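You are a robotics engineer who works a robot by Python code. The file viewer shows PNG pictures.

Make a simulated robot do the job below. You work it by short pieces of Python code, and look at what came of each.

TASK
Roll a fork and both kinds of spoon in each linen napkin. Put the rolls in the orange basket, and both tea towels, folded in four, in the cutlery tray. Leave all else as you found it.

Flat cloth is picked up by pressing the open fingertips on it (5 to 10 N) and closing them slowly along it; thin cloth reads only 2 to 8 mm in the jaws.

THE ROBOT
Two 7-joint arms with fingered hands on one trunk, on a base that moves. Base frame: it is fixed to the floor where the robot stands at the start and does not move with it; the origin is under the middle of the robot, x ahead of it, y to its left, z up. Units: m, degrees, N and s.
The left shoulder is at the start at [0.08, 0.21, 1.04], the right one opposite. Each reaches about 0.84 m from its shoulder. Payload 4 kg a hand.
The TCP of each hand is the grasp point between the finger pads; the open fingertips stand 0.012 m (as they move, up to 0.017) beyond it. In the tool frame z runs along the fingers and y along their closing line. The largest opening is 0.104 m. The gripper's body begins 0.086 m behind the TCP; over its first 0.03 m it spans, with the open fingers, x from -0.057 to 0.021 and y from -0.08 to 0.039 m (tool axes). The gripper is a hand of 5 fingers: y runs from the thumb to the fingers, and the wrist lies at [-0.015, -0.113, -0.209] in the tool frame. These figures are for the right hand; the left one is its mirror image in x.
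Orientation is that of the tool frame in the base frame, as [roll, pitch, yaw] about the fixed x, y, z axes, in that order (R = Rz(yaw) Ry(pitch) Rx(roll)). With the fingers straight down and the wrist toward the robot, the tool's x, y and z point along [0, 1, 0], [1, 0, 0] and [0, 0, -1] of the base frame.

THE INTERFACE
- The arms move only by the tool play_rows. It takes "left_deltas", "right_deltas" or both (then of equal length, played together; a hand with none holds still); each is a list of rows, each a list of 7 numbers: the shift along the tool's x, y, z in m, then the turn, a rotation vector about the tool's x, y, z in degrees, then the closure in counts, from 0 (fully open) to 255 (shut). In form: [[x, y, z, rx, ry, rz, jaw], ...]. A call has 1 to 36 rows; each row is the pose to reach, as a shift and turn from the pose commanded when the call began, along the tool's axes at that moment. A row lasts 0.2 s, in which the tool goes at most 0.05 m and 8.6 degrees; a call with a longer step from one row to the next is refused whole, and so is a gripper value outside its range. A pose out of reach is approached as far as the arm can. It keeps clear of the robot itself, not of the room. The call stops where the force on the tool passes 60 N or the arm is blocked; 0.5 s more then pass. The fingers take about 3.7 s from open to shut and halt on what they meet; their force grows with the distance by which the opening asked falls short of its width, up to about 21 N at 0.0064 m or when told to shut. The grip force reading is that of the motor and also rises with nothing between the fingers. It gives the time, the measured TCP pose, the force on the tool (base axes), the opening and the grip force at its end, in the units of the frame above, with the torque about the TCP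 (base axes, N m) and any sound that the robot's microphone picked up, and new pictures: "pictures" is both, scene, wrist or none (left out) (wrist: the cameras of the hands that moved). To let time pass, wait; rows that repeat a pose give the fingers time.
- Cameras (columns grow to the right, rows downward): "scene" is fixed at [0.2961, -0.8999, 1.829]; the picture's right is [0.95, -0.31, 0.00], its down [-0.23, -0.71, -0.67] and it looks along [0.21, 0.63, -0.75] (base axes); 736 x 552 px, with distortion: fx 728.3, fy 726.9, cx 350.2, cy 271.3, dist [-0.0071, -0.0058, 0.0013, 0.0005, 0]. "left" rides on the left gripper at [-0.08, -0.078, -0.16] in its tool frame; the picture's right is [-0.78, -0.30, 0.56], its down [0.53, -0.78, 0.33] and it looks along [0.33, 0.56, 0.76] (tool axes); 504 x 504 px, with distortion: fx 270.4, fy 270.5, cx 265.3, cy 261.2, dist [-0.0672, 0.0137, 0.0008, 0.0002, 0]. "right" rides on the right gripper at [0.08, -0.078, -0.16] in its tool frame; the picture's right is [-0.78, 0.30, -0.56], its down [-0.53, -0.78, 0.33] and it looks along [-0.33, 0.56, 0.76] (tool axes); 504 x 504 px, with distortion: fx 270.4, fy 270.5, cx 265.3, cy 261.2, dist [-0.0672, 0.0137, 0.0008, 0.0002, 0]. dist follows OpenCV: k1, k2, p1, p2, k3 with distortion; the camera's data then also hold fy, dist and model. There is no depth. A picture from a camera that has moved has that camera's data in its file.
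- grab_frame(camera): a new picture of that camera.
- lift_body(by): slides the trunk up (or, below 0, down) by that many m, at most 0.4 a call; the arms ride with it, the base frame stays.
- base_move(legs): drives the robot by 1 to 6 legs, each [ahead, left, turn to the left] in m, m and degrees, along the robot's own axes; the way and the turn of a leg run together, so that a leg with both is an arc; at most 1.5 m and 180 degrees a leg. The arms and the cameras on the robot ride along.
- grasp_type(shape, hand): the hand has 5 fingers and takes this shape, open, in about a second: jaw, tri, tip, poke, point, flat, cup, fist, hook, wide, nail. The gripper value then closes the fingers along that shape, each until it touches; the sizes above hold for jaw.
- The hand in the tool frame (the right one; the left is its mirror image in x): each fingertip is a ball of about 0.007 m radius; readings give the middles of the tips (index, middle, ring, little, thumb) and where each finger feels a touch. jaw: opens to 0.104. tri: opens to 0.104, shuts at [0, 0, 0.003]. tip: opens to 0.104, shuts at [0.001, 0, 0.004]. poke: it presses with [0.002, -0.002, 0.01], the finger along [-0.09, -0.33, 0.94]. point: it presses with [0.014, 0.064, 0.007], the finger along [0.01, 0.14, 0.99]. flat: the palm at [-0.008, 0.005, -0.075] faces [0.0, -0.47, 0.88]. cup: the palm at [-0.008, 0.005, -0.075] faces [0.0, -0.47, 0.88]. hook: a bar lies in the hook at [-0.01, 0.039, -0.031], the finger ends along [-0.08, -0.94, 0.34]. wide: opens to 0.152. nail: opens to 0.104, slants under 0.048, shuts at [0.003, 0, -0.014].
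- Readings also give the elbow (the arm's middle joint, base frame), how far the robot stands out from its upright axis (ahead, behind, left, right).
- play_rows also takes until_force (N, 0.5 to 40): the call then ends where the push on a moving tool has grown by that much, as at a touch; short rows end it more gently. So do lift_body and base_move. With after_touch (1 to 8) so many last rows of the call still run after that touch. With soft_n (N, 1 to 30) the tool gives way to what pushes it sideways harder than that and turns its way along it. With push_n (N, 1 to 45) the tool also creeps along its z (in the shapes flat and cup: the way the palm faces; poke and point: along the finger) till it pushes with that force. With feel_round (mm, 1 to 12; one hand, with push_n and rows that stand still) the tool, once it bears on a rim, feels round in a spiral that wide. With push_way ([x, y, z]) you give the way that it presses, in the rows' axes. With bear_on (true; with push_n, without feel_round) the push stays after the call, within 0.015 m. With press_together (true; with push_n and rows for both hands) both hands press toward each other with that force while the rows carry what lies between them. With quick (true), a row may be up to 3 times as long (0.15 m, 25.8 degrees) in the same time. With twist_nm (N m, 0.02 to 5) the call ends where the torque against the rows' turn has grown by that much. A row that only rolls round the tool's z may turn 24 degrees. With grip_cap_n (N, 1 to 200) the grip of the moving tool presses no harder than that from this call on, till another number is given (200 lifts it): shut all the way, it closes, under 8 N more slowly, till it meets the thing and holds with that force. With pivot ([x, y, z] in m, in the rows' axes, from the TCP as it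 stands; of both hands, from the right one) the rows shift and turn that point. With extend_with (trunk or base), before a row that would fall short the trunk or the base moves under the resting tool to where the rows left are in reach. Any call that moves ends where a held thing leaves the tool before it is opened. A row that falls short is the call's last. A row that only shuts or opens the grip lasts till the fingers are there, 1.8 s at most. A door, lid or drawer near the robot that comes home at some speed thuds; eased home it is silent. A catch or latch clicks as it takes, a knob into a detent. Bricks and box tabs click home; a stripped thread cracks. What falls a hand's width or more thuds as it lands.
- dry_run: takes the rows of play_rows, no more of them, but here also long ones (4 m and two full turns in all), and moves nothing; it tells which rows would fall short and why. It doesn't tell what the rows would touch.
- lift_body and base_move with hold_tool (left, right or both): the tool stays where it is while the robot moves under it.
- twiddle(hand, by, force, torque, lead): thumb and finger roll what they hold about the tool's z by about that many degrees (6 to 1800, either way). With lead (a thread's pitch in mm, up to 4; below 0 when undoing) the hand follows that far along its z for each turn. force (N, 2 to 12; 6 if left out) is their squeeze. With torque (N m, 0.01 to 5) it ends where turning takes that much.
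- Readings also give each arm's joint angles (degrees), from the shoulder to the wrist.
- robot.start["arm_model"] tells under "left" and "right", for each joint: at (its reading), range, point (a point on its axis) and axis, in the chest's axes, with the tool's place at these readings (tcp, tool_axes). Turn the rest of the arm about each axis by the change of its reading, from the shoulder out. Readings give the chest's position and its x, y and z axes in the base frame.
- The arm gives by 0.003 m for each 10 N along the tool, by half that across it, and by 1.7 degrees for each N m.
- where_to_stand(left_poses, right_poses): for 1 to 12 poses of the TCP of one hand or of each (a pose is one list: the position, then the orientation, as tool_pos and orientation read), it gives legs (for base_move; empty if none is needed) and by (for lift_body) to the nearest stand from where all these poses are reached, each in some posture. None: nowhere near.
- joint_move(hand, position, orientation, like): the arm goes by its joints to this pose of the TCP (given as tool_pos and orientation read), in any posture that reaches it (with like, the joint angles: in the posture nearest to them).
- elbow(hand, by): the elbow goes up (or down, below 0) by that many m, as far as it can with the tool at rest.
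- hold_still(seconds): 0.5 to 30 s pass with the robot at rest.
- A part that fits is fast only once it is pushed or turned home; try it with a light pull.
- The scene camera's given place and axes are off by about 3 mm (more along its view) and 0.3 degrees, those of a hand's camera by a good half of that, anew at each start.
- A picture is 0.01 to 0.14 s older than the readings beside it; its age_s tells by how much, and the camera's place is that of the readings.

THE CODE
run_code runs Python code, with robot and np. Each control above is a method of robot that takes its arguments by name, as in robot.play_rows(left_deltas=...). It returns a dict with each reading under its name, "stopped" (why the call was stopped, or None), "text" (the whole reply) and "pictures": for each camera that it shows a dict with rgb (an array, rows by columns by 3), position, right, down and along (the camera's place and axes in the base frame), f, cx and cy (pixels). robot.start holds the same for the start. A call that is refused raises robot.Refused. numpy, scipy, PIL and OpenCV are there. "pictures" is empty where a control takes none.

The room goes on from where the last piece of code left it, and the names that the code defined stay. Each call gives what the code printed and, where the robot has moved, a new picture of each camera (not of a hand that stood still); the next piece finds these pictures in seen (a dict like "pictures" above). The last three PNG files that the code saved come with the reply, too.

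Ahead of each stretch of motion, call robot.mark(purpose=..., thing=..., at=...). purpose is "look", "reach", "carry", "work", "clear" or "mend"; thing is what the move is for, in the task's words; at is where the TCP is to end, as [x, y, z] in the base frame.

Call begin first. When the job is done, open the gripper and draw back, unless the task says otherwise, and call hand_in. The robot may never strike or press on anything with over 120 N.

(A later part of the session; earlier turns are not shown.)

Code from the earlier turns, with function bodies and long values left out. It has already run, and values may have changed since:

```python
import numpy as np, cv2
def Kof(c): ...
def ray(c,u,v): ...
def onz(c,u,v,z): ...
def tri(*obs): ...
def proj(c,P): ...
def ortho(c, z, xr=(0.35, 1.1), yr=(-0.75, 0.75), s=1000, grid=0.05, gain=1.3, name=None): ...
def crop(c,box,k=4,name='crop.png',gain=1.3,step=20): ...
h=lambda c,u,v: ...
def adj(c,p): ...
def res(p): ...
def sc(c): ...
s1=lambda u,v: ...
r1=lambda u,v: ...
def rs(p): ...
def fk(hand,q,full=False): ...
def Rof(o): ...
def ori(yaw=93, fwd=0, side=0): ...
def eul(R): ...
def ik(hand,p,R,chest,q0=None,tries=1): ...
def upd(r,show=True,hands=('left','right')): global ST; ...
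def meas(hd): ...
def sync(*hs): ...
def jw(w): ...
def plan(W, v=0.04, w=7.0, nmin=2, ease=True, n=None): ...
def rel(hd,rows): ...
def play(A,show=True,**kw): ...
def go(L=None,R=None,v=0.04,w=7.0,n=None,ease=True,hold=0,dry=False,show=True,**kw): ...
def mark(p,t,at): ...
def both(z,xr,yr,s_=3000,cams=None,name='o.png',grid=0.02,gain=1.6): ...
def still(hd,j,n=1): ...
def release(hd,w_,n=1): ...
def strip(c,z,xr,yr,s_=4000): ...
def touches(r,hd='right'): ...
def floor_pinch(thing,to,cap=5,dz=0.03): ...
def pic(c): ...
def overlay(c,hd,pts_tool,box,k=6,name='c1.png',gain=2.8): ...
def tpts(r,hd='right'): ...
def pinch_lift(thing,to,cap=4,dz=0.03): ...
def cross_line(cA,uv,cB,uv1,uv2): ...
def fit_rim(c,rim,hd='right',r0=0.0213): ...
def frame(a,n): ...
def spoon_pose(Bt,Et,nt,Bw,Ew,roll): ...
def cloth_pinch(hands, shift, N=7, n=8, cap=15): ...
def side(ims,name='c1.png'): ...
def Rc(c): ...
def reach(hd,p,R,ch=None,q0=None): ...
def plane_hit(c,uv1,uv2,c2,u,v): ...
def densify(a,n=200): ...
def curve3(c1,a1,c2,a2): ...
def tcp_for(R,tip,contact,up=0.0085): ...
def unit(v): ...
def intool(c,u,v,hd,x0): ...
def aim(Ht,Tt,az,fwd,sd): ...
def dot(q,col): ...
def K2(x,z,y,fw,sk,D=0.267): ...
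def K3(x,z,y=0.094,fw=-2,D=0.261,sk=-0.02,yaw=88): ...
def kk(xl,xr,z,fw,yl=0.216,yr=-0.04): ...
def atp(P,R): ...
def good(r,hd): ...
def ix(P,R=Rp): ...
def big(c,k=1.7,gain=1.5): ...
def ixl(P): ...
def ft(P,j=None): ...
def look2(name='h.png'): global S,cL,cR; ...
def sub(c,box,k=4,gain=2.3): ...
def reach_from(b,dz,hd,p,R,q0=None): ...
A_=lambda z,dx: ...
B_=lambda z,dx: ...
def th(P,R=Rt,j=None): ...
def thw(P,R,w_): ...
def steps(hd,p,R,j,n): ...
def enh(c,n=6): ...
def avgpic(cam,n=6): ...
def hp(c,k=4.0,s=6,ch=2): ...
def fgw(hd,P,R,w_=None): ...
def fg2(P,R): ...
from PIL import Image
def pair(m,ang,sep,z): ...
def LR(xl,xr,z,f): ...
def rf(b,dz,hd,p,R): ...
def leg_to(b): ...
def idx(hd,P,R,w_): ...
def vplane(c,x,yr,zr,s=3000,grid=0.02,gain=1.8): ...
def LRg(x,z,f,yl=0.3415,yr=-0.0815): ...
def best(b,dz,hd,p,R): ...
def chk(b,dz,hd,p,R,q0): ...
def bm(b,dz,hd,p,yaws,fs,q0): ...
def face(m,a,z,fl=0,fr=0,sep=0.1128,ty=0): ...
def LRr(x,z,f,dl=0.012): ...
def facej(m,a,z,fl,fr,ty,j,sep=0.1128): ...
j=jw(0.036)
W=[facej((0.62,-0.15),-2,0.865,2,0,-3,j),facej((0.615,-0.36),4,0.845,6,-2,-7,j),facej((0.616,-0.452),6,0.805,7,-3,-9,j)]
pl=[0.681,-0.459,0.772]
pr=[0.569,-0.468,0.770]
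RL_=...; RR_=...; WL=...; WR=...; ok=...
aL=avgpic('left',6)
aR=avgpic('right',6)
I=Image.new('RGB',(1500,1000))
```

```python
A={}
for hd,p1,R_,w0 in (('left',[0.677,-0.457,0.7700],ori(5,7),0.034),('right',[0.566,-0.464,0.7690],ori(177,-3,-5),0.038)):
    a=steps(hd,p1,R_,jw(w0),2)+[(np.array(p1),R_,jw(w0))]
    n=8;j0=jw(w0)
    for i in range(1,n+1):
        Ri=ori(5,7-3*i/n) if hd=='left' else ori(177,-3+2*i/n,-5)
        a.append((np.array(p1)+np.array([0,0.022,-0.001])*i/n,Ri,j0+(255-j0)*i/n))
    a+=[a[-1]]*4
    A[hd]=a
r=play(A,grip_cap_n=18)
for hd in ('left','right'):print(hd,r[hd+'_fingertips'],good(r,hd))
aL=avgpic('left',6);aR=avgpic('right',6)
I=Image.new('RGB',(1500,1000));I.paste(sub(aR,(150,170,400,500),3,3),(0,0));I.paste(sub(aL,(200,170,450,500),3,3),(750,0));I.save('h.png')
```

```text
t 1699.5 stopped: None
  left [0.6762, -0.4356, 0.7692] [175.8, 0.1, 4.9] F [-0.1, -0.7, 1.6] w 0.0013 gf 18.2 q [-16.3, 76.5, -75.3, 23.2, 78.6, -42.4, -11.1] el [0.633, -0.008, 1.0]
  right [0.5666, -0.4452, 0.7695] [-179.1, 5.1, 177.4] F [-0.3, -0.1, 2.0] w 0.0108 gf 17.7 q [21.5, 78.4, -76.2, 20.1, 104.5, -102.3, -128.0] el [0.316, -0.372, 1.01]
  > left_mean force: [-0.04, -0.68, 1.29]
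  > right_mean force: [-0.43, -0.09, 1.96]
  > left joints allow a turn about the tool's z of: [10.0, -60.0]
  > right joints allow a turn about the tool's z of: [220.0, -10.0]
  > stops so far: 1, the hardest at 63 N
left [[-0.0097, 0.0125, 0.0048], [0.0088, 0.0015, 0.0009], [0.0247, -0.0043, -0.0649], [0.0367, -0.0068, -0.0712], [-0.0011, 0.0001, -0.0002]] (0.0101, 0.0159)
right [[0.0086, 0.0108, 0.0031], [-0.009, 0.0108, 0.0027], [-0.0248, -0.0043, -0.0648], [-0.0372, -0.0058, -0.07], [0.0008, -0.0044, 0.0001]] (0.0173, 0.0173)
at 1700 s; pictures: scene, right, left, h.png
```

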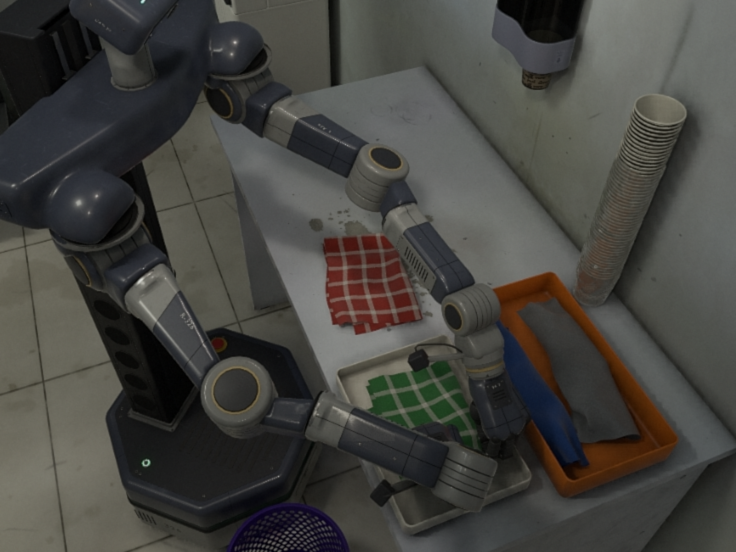

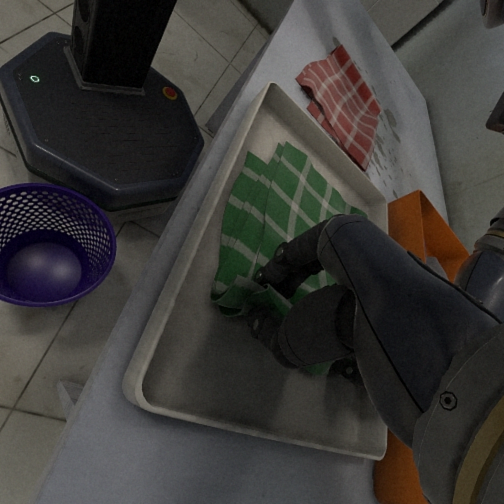

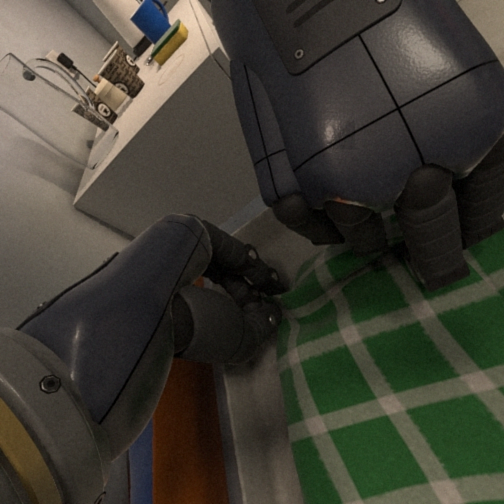

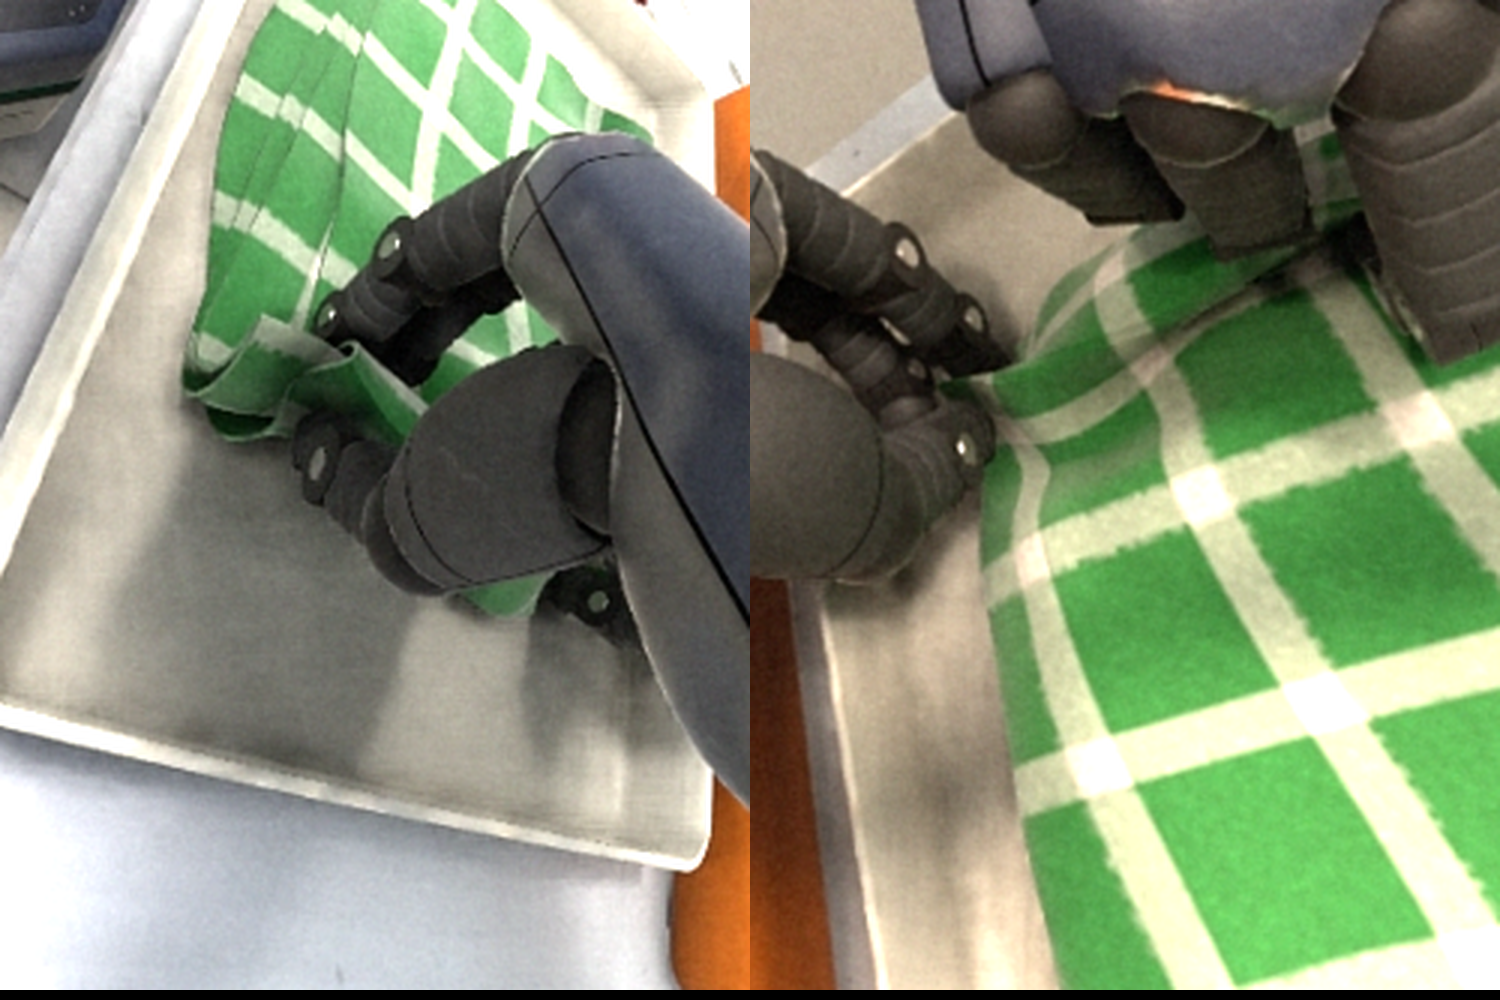

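```python
r=go(L=[([0.676,-0.42,0.81],ori(5,5),None)],R=[([0.564,-0.43,0.81],ori(177,-2,-5),None)],v=0.012)
for hd in ('left','right'):print(hd,r[hd+'_fingertips'],good(r,hd))
aL=avgpic('left',6);aR=avgpic('right',6)
I=Image.new('RGB',(1500,1000));I.paste(sub(aR,(150,170,400,500),3,3),(0,0));I.paste(sub(aL,(200,170,450,500),3,3),(750,0));I.save('h.png')
```

```text
t 1701.8 stopped: None
  left [0.6762, -0.4202, 0.8101] [175.2, -0.2, 4.9] F [-0.4, -0.7, 0.2] w 0.0009 gf 17.7 q [-9.1, 78.8, -76.9, 36.6, 74.0, -46.7, -2.2] el [0.662, 0.015, 1.012]
  right [0.5648, -0.4313, 0.8101] [-178.0, 5.2, 177.5] F [-1.0, 0.5, -2.4] w 0.0103 gf 17.5 q [26.7, 80.1, -74.1, 33.3, 104.3, -103.5, -118.6] el [0.293, -0.384, 1.018]
  > left joints allow a turn about the tool's z of: [30.0, -70.0]
  > right joints allow a turn about the tool's z of: [220.0, -50.0]
  > stops so far: 1, the hardest at 63 N
left [[-0.0097, 0.0125, 0.0048], [0.0088, 0.0015, 0.0009], [0.0247, -0.0043, -0.0649], [0.0367, -0.0068, -0.0712], [-0.0011, 0.0001, -0.0002]] (0.0101, 0.0159)
right [[0.0086, 0.0108, 0.0031], [-0.009, 0.0108, 0.0027], [-0.0248, -0.0043, -0.0648], [-0.0372, -0.0058, -0.07], [0.0008, -0.0044, 0.0001]] (0.0173, 0.0173)
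at 1702 s; pictures: scene, right, left, h.png
```

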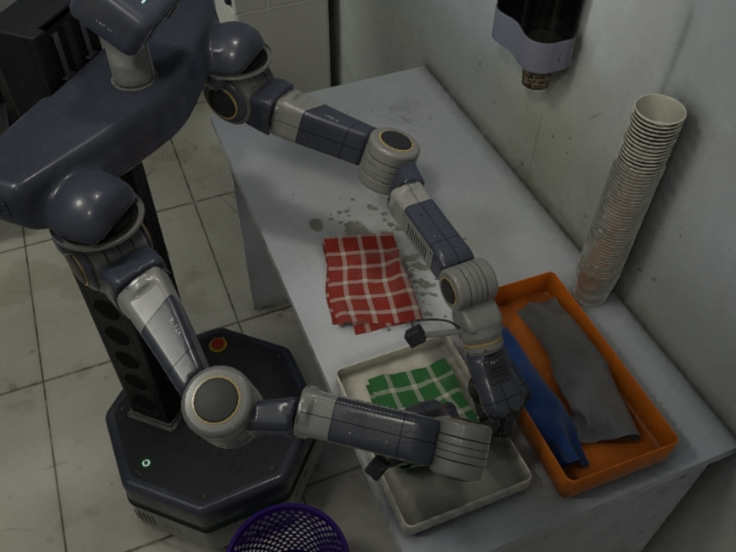

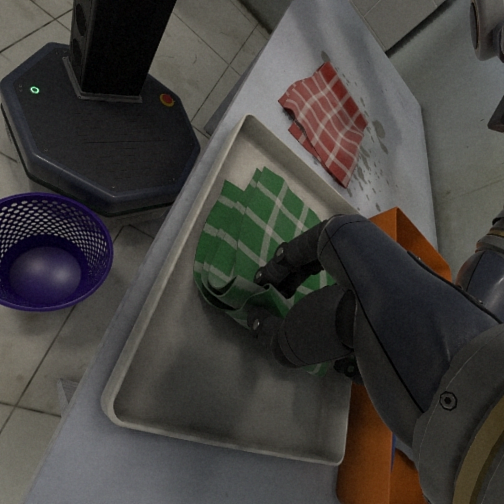

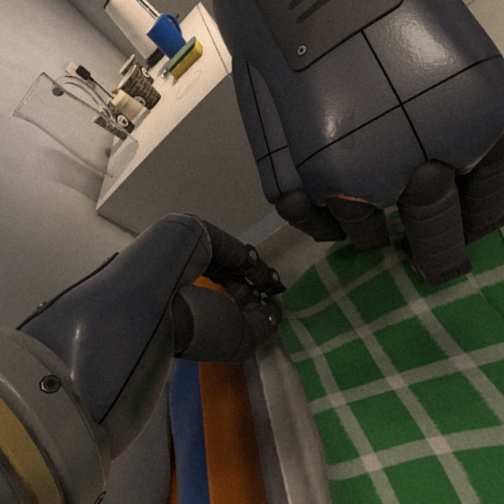

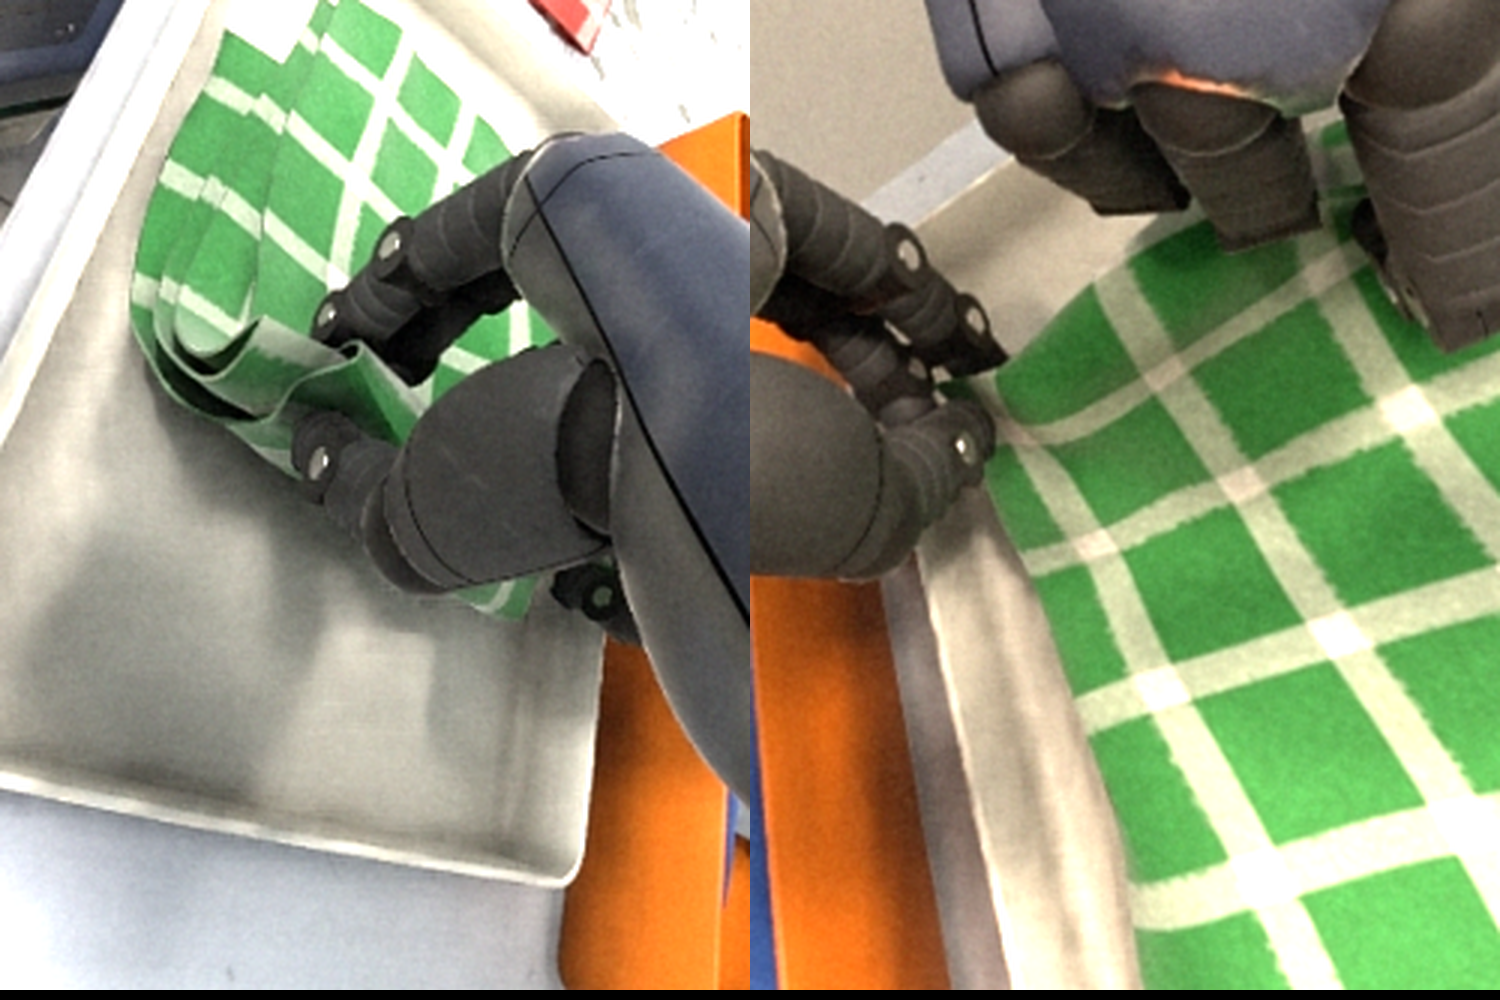

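```python
W=[face((0.617,-0.36),4,0.885,5,-2,ty=-7),face((0.613,-0.29),3,0.955,5,-2,ty=-5),face((0.611,-0.262),2.5,0.992,5,-2,ty=-4)]
r=go(L=[w[0] for w in W],R=[w[1] for w in W],v=0.022,w=5,dry=True)
r=go(L=[w[0] for w in W],R=[w[1] for w in W],v=0.022,w=5)
for hd in ('left','right'):print(hd,r[hd+'_fingertips'],good(r,hd))
aL=avgpic('left',4);aR=avgpic('right',4);aS=avgpic('scene',6)
I=Image.new('RGB',(1500,1000));I.paste(sub(aR,(110,170,360,500),3,2.6),(0,0));I.paste(sub(aL,(250,170,500,500),3,2.6),(750,0));I.save('h.png')
sub(aS,(320,250,500,430),5,1.8).save('s.png')
```

```text
14 rows; every row is in reach
left fingertips at the last pose, as now bent (base frame): [[0.658, -0.272, 0.988], [0.677, -0.261, 0.991], [0.692, -0.248, 1.056], [0.704, -0.246, 1.062], [0.666, -0.26, 0.992]]
right fingertips at the last pose, as now bent (base frame): [[0.547, -0.255, 0.988], [0.564, -0.255, 0.99], [0.574, -0.268, 1.059], [0.585, -0.27, 1.065], [0.554, -0.27, 0.992]]
t 1705.8 stopped: None
  left [0.6679, -0.2601, 0.9916] [174.8, 0.0, 2.7] F [-1.2, 1.4, 0.5] w 0.0009 gf 17.9 q [21.6, 93.8, -70.0, 82.0, 82.0, -69.0, 12.7] el [0.743, 0.149, 1.088]
  right [0.5548, -0.2655, 0.9916] [-178.0, 5.2, 178.8] F [0.3, 1.0, -1.6] w 0.0103 gf 17.8 q [30.9, 92.2, -64.2, 72.1, 119.7, -104.7, -76.2] el [0.275, -0.396, 1.077]
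  > left joints allow a turn about the tool's z of: [90.0, -110.0]
  > right joints allow a turn about the tool's z of: [80.0, -40.0]
  > stops so far: 1, the hardest at 63 N
left [[-0.0097, 0.0125, 0.0048], [0.009, 0.0004, 0.0005], [0.0247, -0.0043, -0.0649], [0.0367, -0.0068, -0.0712], [-0.0012, 0.0017, 0.0006]] (0.0103, 0.0144)
right [[0.0086, 0.0108, 0.0031], [-0.009, 0.0108, 0.0027], [-0.0248, -0.0043, -0.0648], [-0.0372, -0.0058, -0.07], [0.0008, -0.0044, 0.0001]] (0.0173, 0.0173)
at 1706 s; pictures: scene, right, left, h.png, s.png
```

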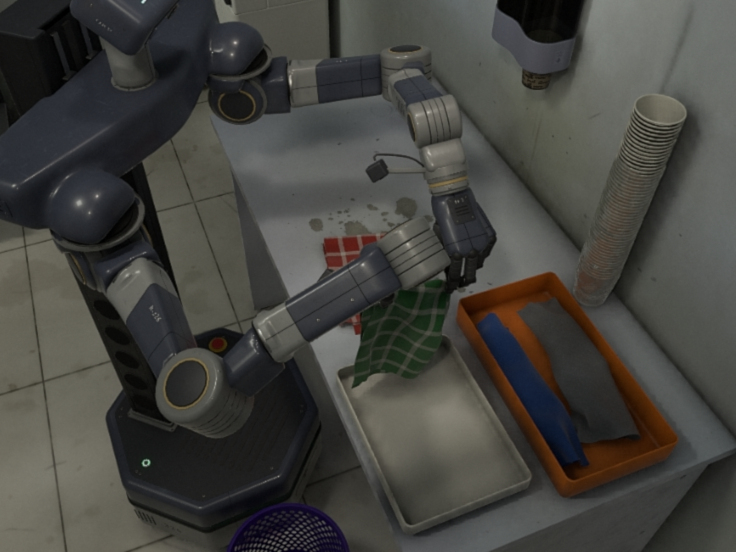

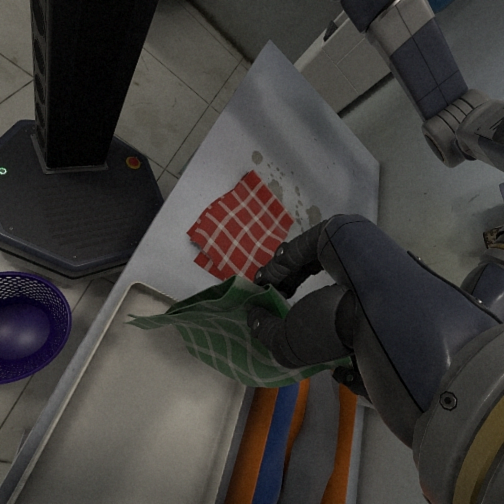

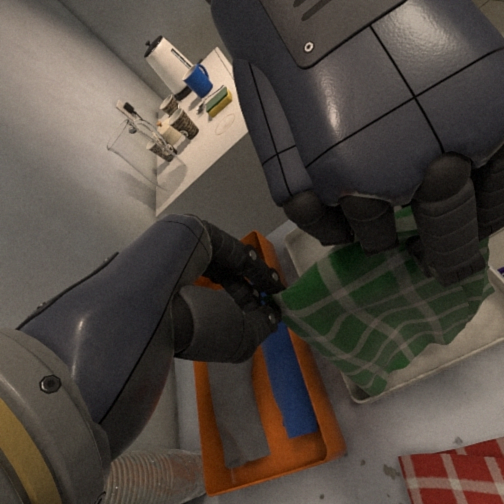

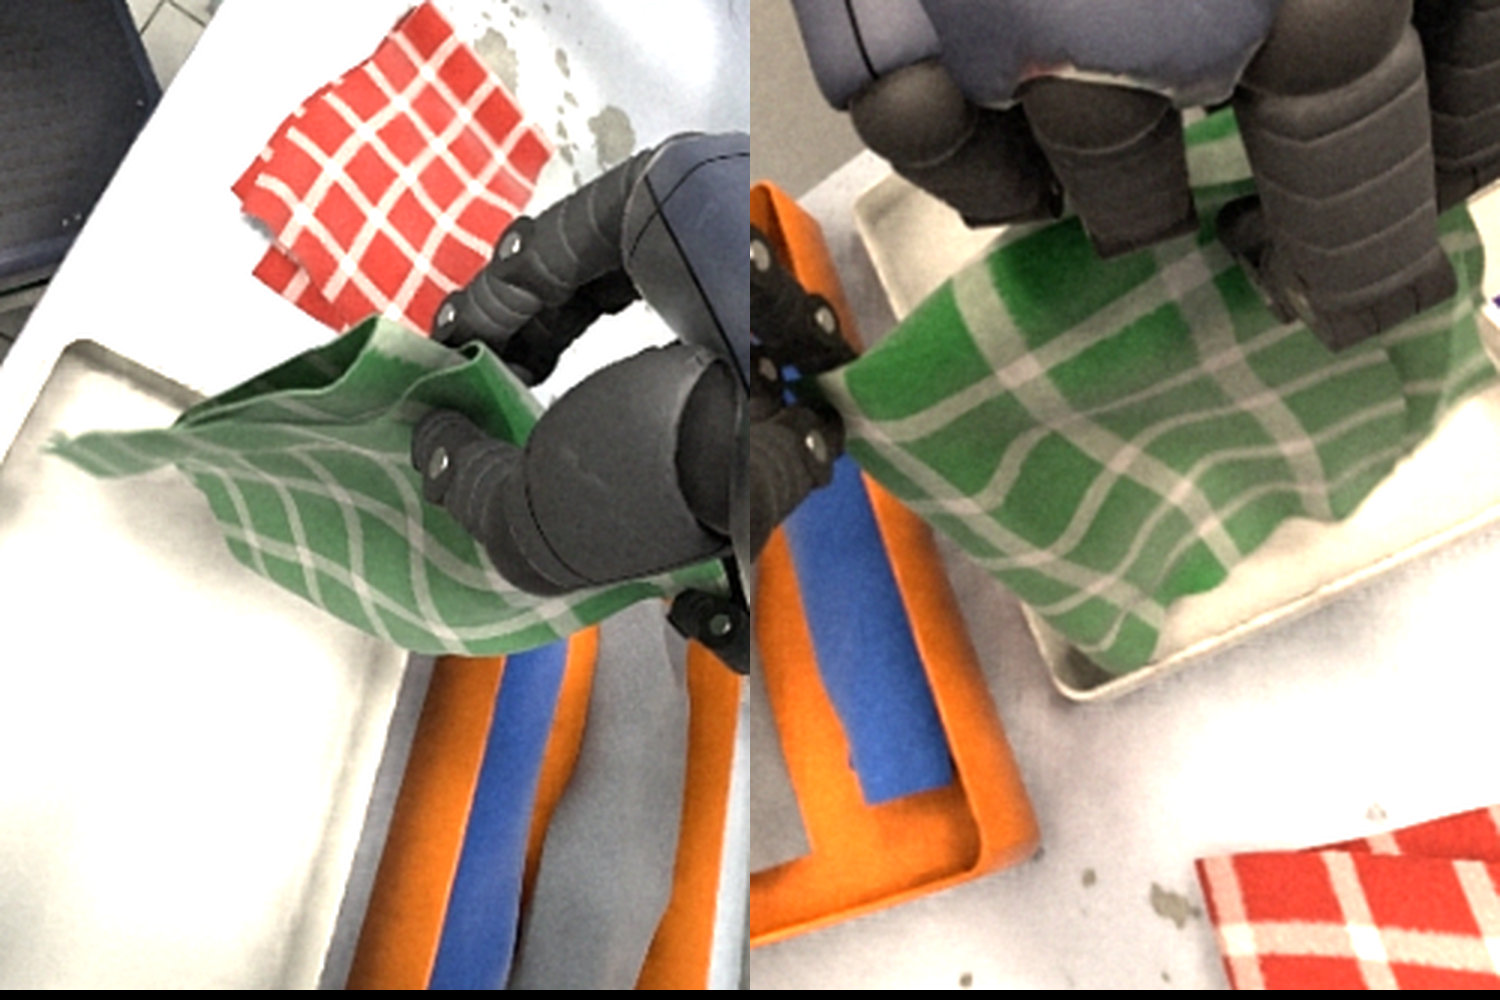

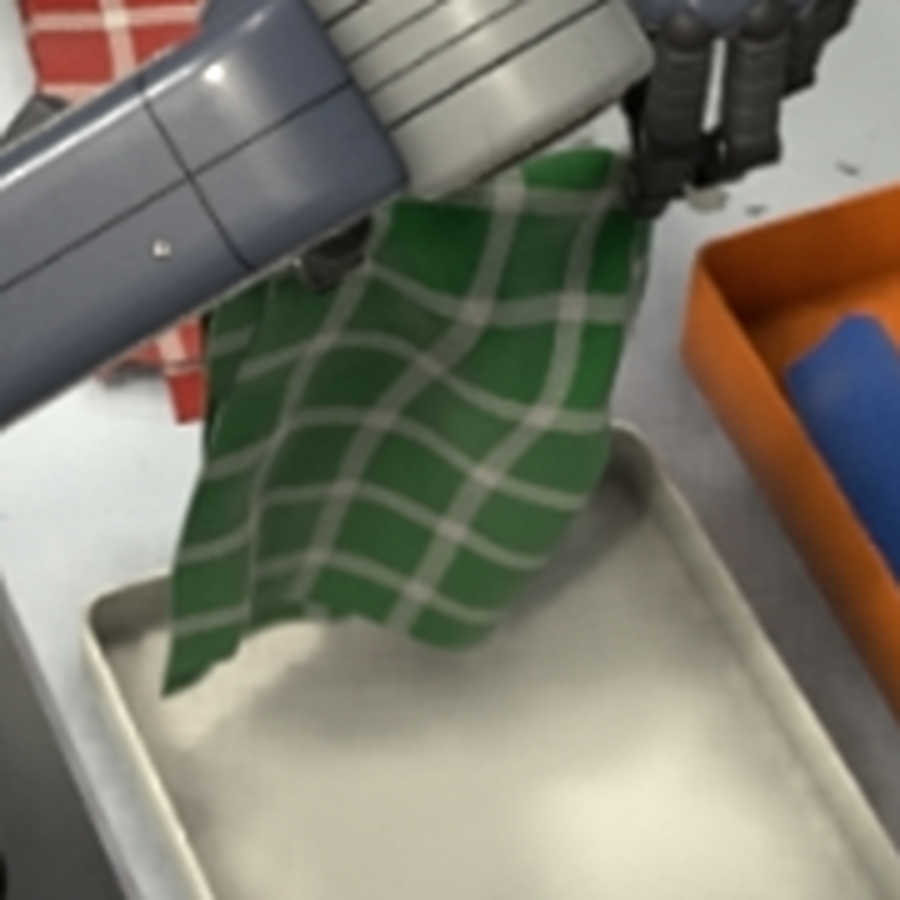

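```python
print('L3 corner',tri((aS,352.5,388.5),(aR,126,320)))
print('lower far',tri((aS,413,379),(aR,187,355)))
print('top far: left ray on y=-0.24..', [onz(aL,378,393,z) for z in (0.76,0.78,0.80)])
print('top near: ', [onz(aL,445,343,z) for z in (0.76,0.78,0.80)])
```

```text
L3 corner (array([ 0.5033, -0.277 ,  0.794 ]), [0.0018, 0.0018])
lower far (array([ 0.6069, -0.2782,  0.7701]), [0.0038, 0.0038])
top far: left ray on y=-0.24.. [array([ 0.67536   , -0.21625262,  0.76      ]), array([ 0.6705977, -0.2139536,  0.78     ]), array([ 0.6658354 , -0.21165458,  0.8       ])]
top near:  [array([ 0.57696594, -0.24156543,  0.76      ]), array([ 0.577327  , -0.23794838,  0.78      ]), array([ 0.57768805, -0.23433133,  0.8       ])]
at 1706 s; pictures: none, as the robot has not moved
```

```python
W=[face((0.615,-0.288),2.5,0.974,6,-3,ty=-4),face((0.618,-0.335),2.5,0.942,8,-4,ty=-5)]
r=go(L=[w[0] for w in W],R=[w[1] for w in W],v=0.028,w=5)
for hd in ('left','right'):print(hd,r[hd+'_fingertips'],good(r,hd))
aL=avgpic('left',4);aR=avgpic('right',4);aS=avgpic('scene',6)
I=Image.new('RGB',(1500,1000));I.paste(sub(aR,(110,170,360,500),3,2.6),(0,0));I.paste(sub(aL,(250,170,500,500),3,2.6),(750,0));I.save('h.png')
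sub(aS,(320,280,500,460),5,1.8).save('s.png')
both(0.757,(0.48,0.74),(-0.44,-0.18),2200,cams=[aL,aR],name='o.png',gain=2.3)
```

```text
t 1710.6 stopped: None
  left [0.6744, -0.3325, 0.9417] [171.8, 0.1, 2.5] F [-0.1, -0.1, 0.2] w 0.0009 gf 17.5 q [11.7, 87.7, -73.9, 69.4, 75.7, -59.3, 8.6] el [0.726, 0.1, 1.058]
  right [0.5617, -0.3392, 0.9428] [-175.7, 5.2, 178.0] F [-1.1, 1.2, -2.1] w 0.0103 gf 18.1 q [31.9, 89.1, -68.4, 61.5, 112.9, -106.0, -90.4] el [0.269, -0.397, 1.064]
  > left joints allow a turn about the tool's z of: [70.0, -110.0]
  > right joints allow a turn about the tool's z of: [230.0, -60.0]
  > stops so far: 1, the hardest at 63 N
left [[-0.0097, 0.0125, 0.0048], [0.009, 0.0004, 0.0005], [0.0247, -0.0043, -0.0649], [0.0367, -0.0068, -0.0712], [-0.0012, 0.0017, 0.0006]] (0.0103, 0.0144)
right [[0.0086, 0.0108, 0.0031], [-0.009, 0.0108, 0.0027], [-0.0248, -0.0043, -0.0648], [-0.0372, -0.0058, -0.07], [0.0008, -0.0044, 0.0001]] (0.0173, 0.0173)
at 1711 s; pictures: scene, right, left, h.png, s.png, o.png
```

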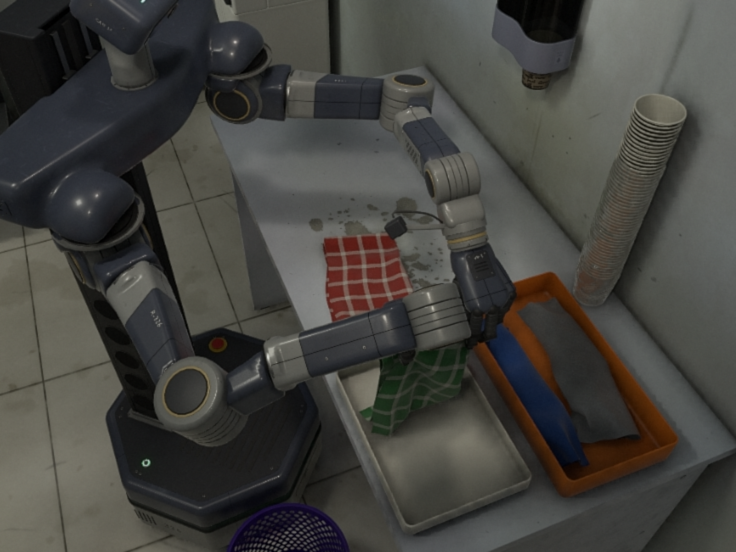

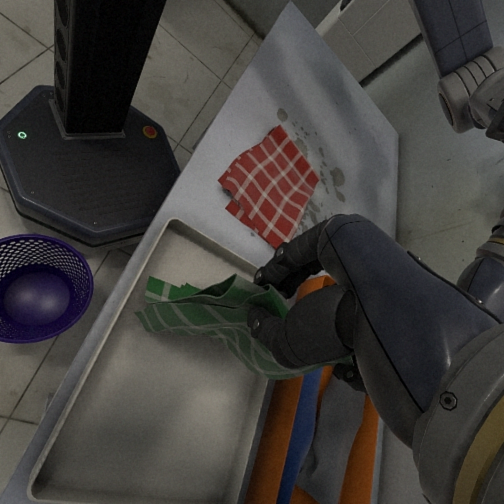

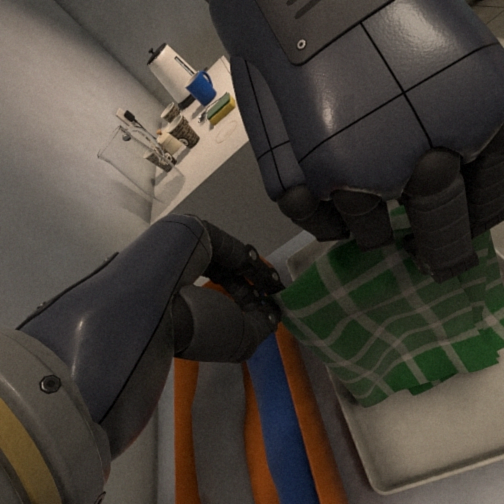

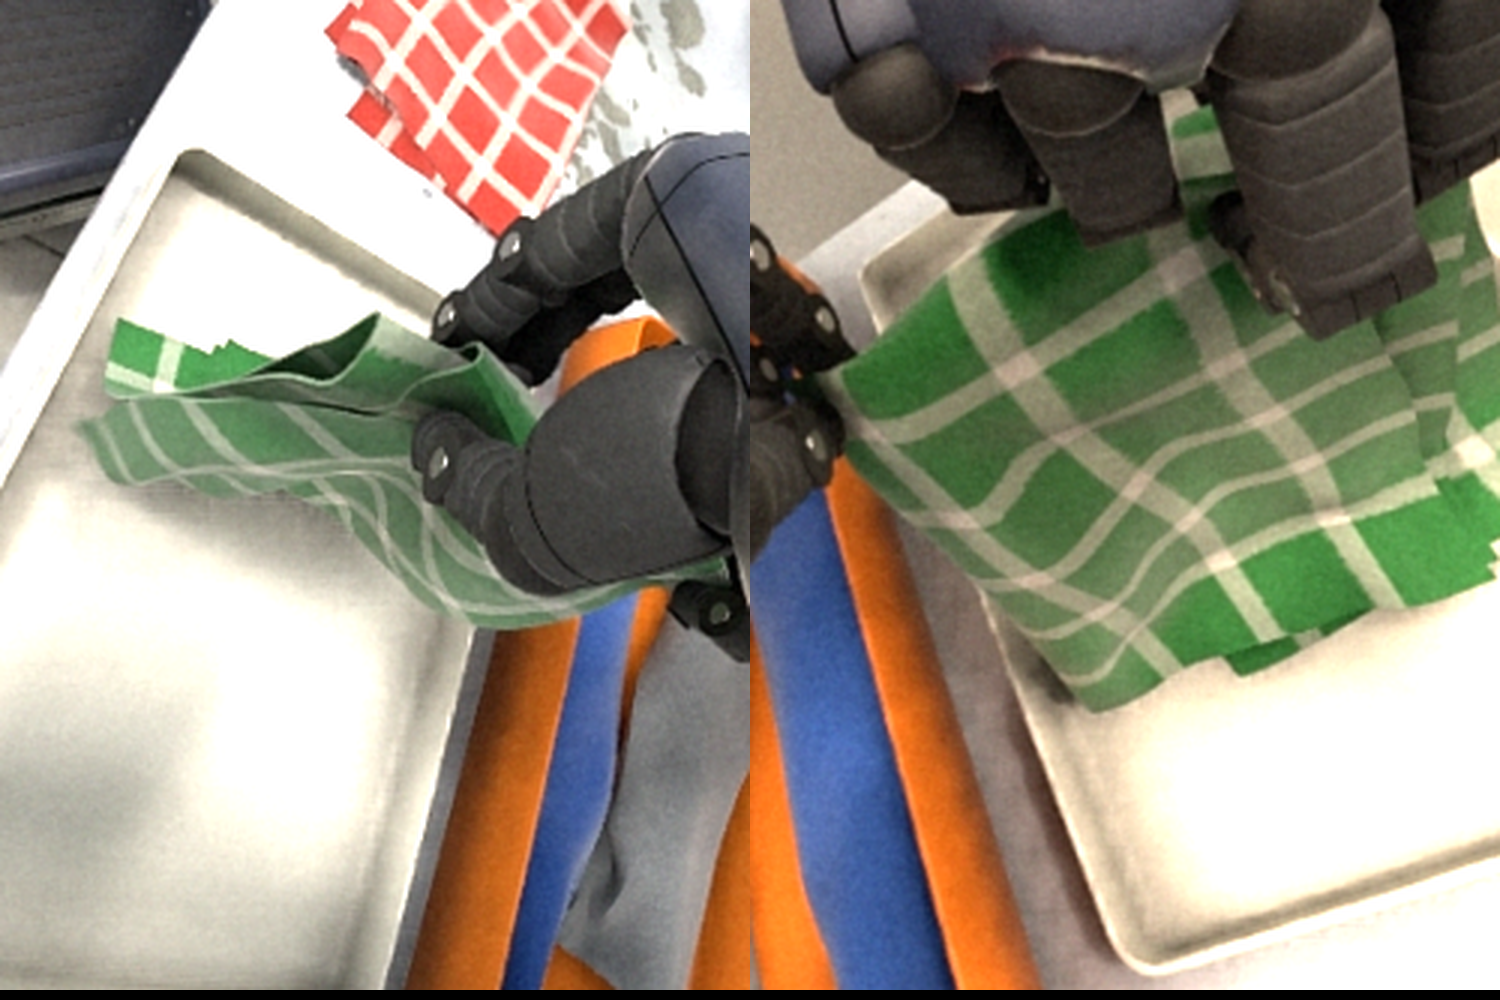

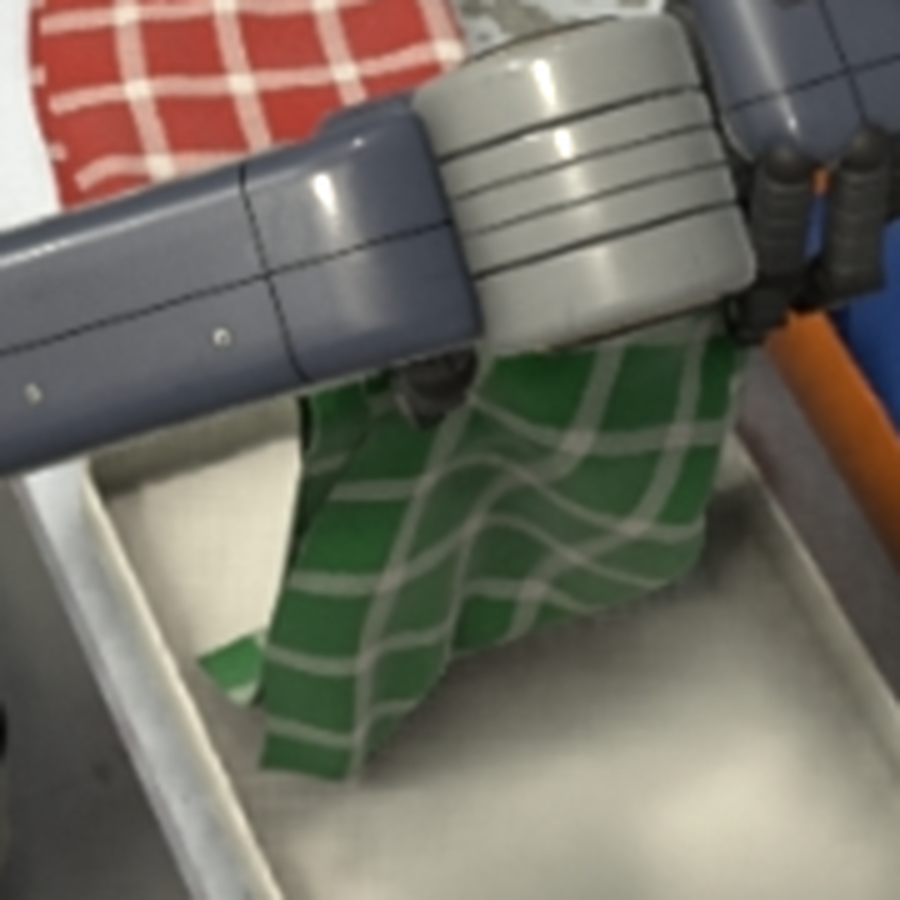

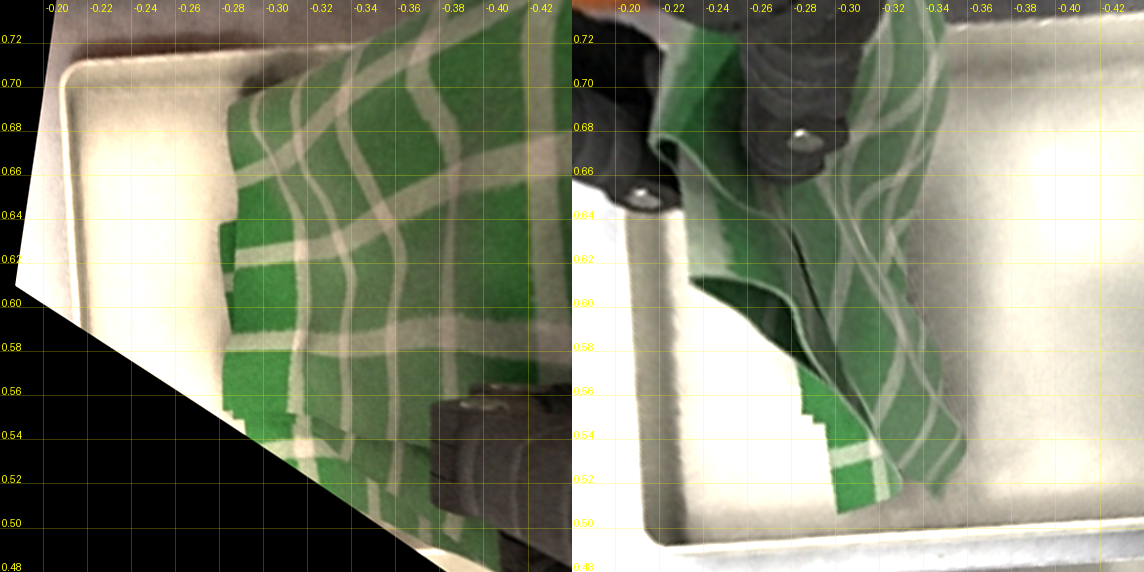

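```python
W=[face((0.622,-0.378),2.5,0.915,9,-4,ty=-5)]
r=go(L=[w[0] for w in W],R=[w[1] for w in W],v=0.022,w=5)
for hd in ('left','right'):print(hd,good(r,hd))
aL=avgpic('left',4);aR=avgpic('right',4);aS=avgpic('scene',6)
I=Image.new('RGB',(1500,1000));I.paste(sub(aR,(110,170,360,500),3,2.6),(0,0));I.paste(sub(aL,(250,170,500,500),3,2.6),(750,0));I.save('h.png')
sub(aS,(330,320,510,500),5,1.8).save('s.png')
both(0.757,(0.48,0.74),(-0.48,-0.2),2200,cams=[aL,aR],name='o.png',gain=2.3)
```

```text
t 1713.3 stopped: None
  left [0.6788, -0.376, 0.9146] [171.0, -0.3, 2.6] F [0.0, 1.0, 0.3] w 0.0009 gf 17.8 q [4.5, 86.0, -75.4, 58.2, 75.3, -54.0, 4.2] el [0.708, 0.067, 1.049]
  right [0.5661, -0.3822, 0.9151] [-175.8, 5.2, 178.0] F [-0.8, 1.0, -1.4] w 0.0103 gf 18.2 q [30.3, 87.8, -69.7, 51.2, 109.3, -107.4, -100.2] el [0.277, -0.395, 1.056]
  > left joints allow a turn about the tool's z of: [50.0, -100.0]
  > right joints allow a turn about the tool's z of: [270.0, -70.0]
  > stops so far: 1, the hardest at 63 N
left (0.0103, 0.0144)
right (0.0173, 0.0173)
at 1714 s; pictures: scene, right, left, h.png, s.png, o.png
```

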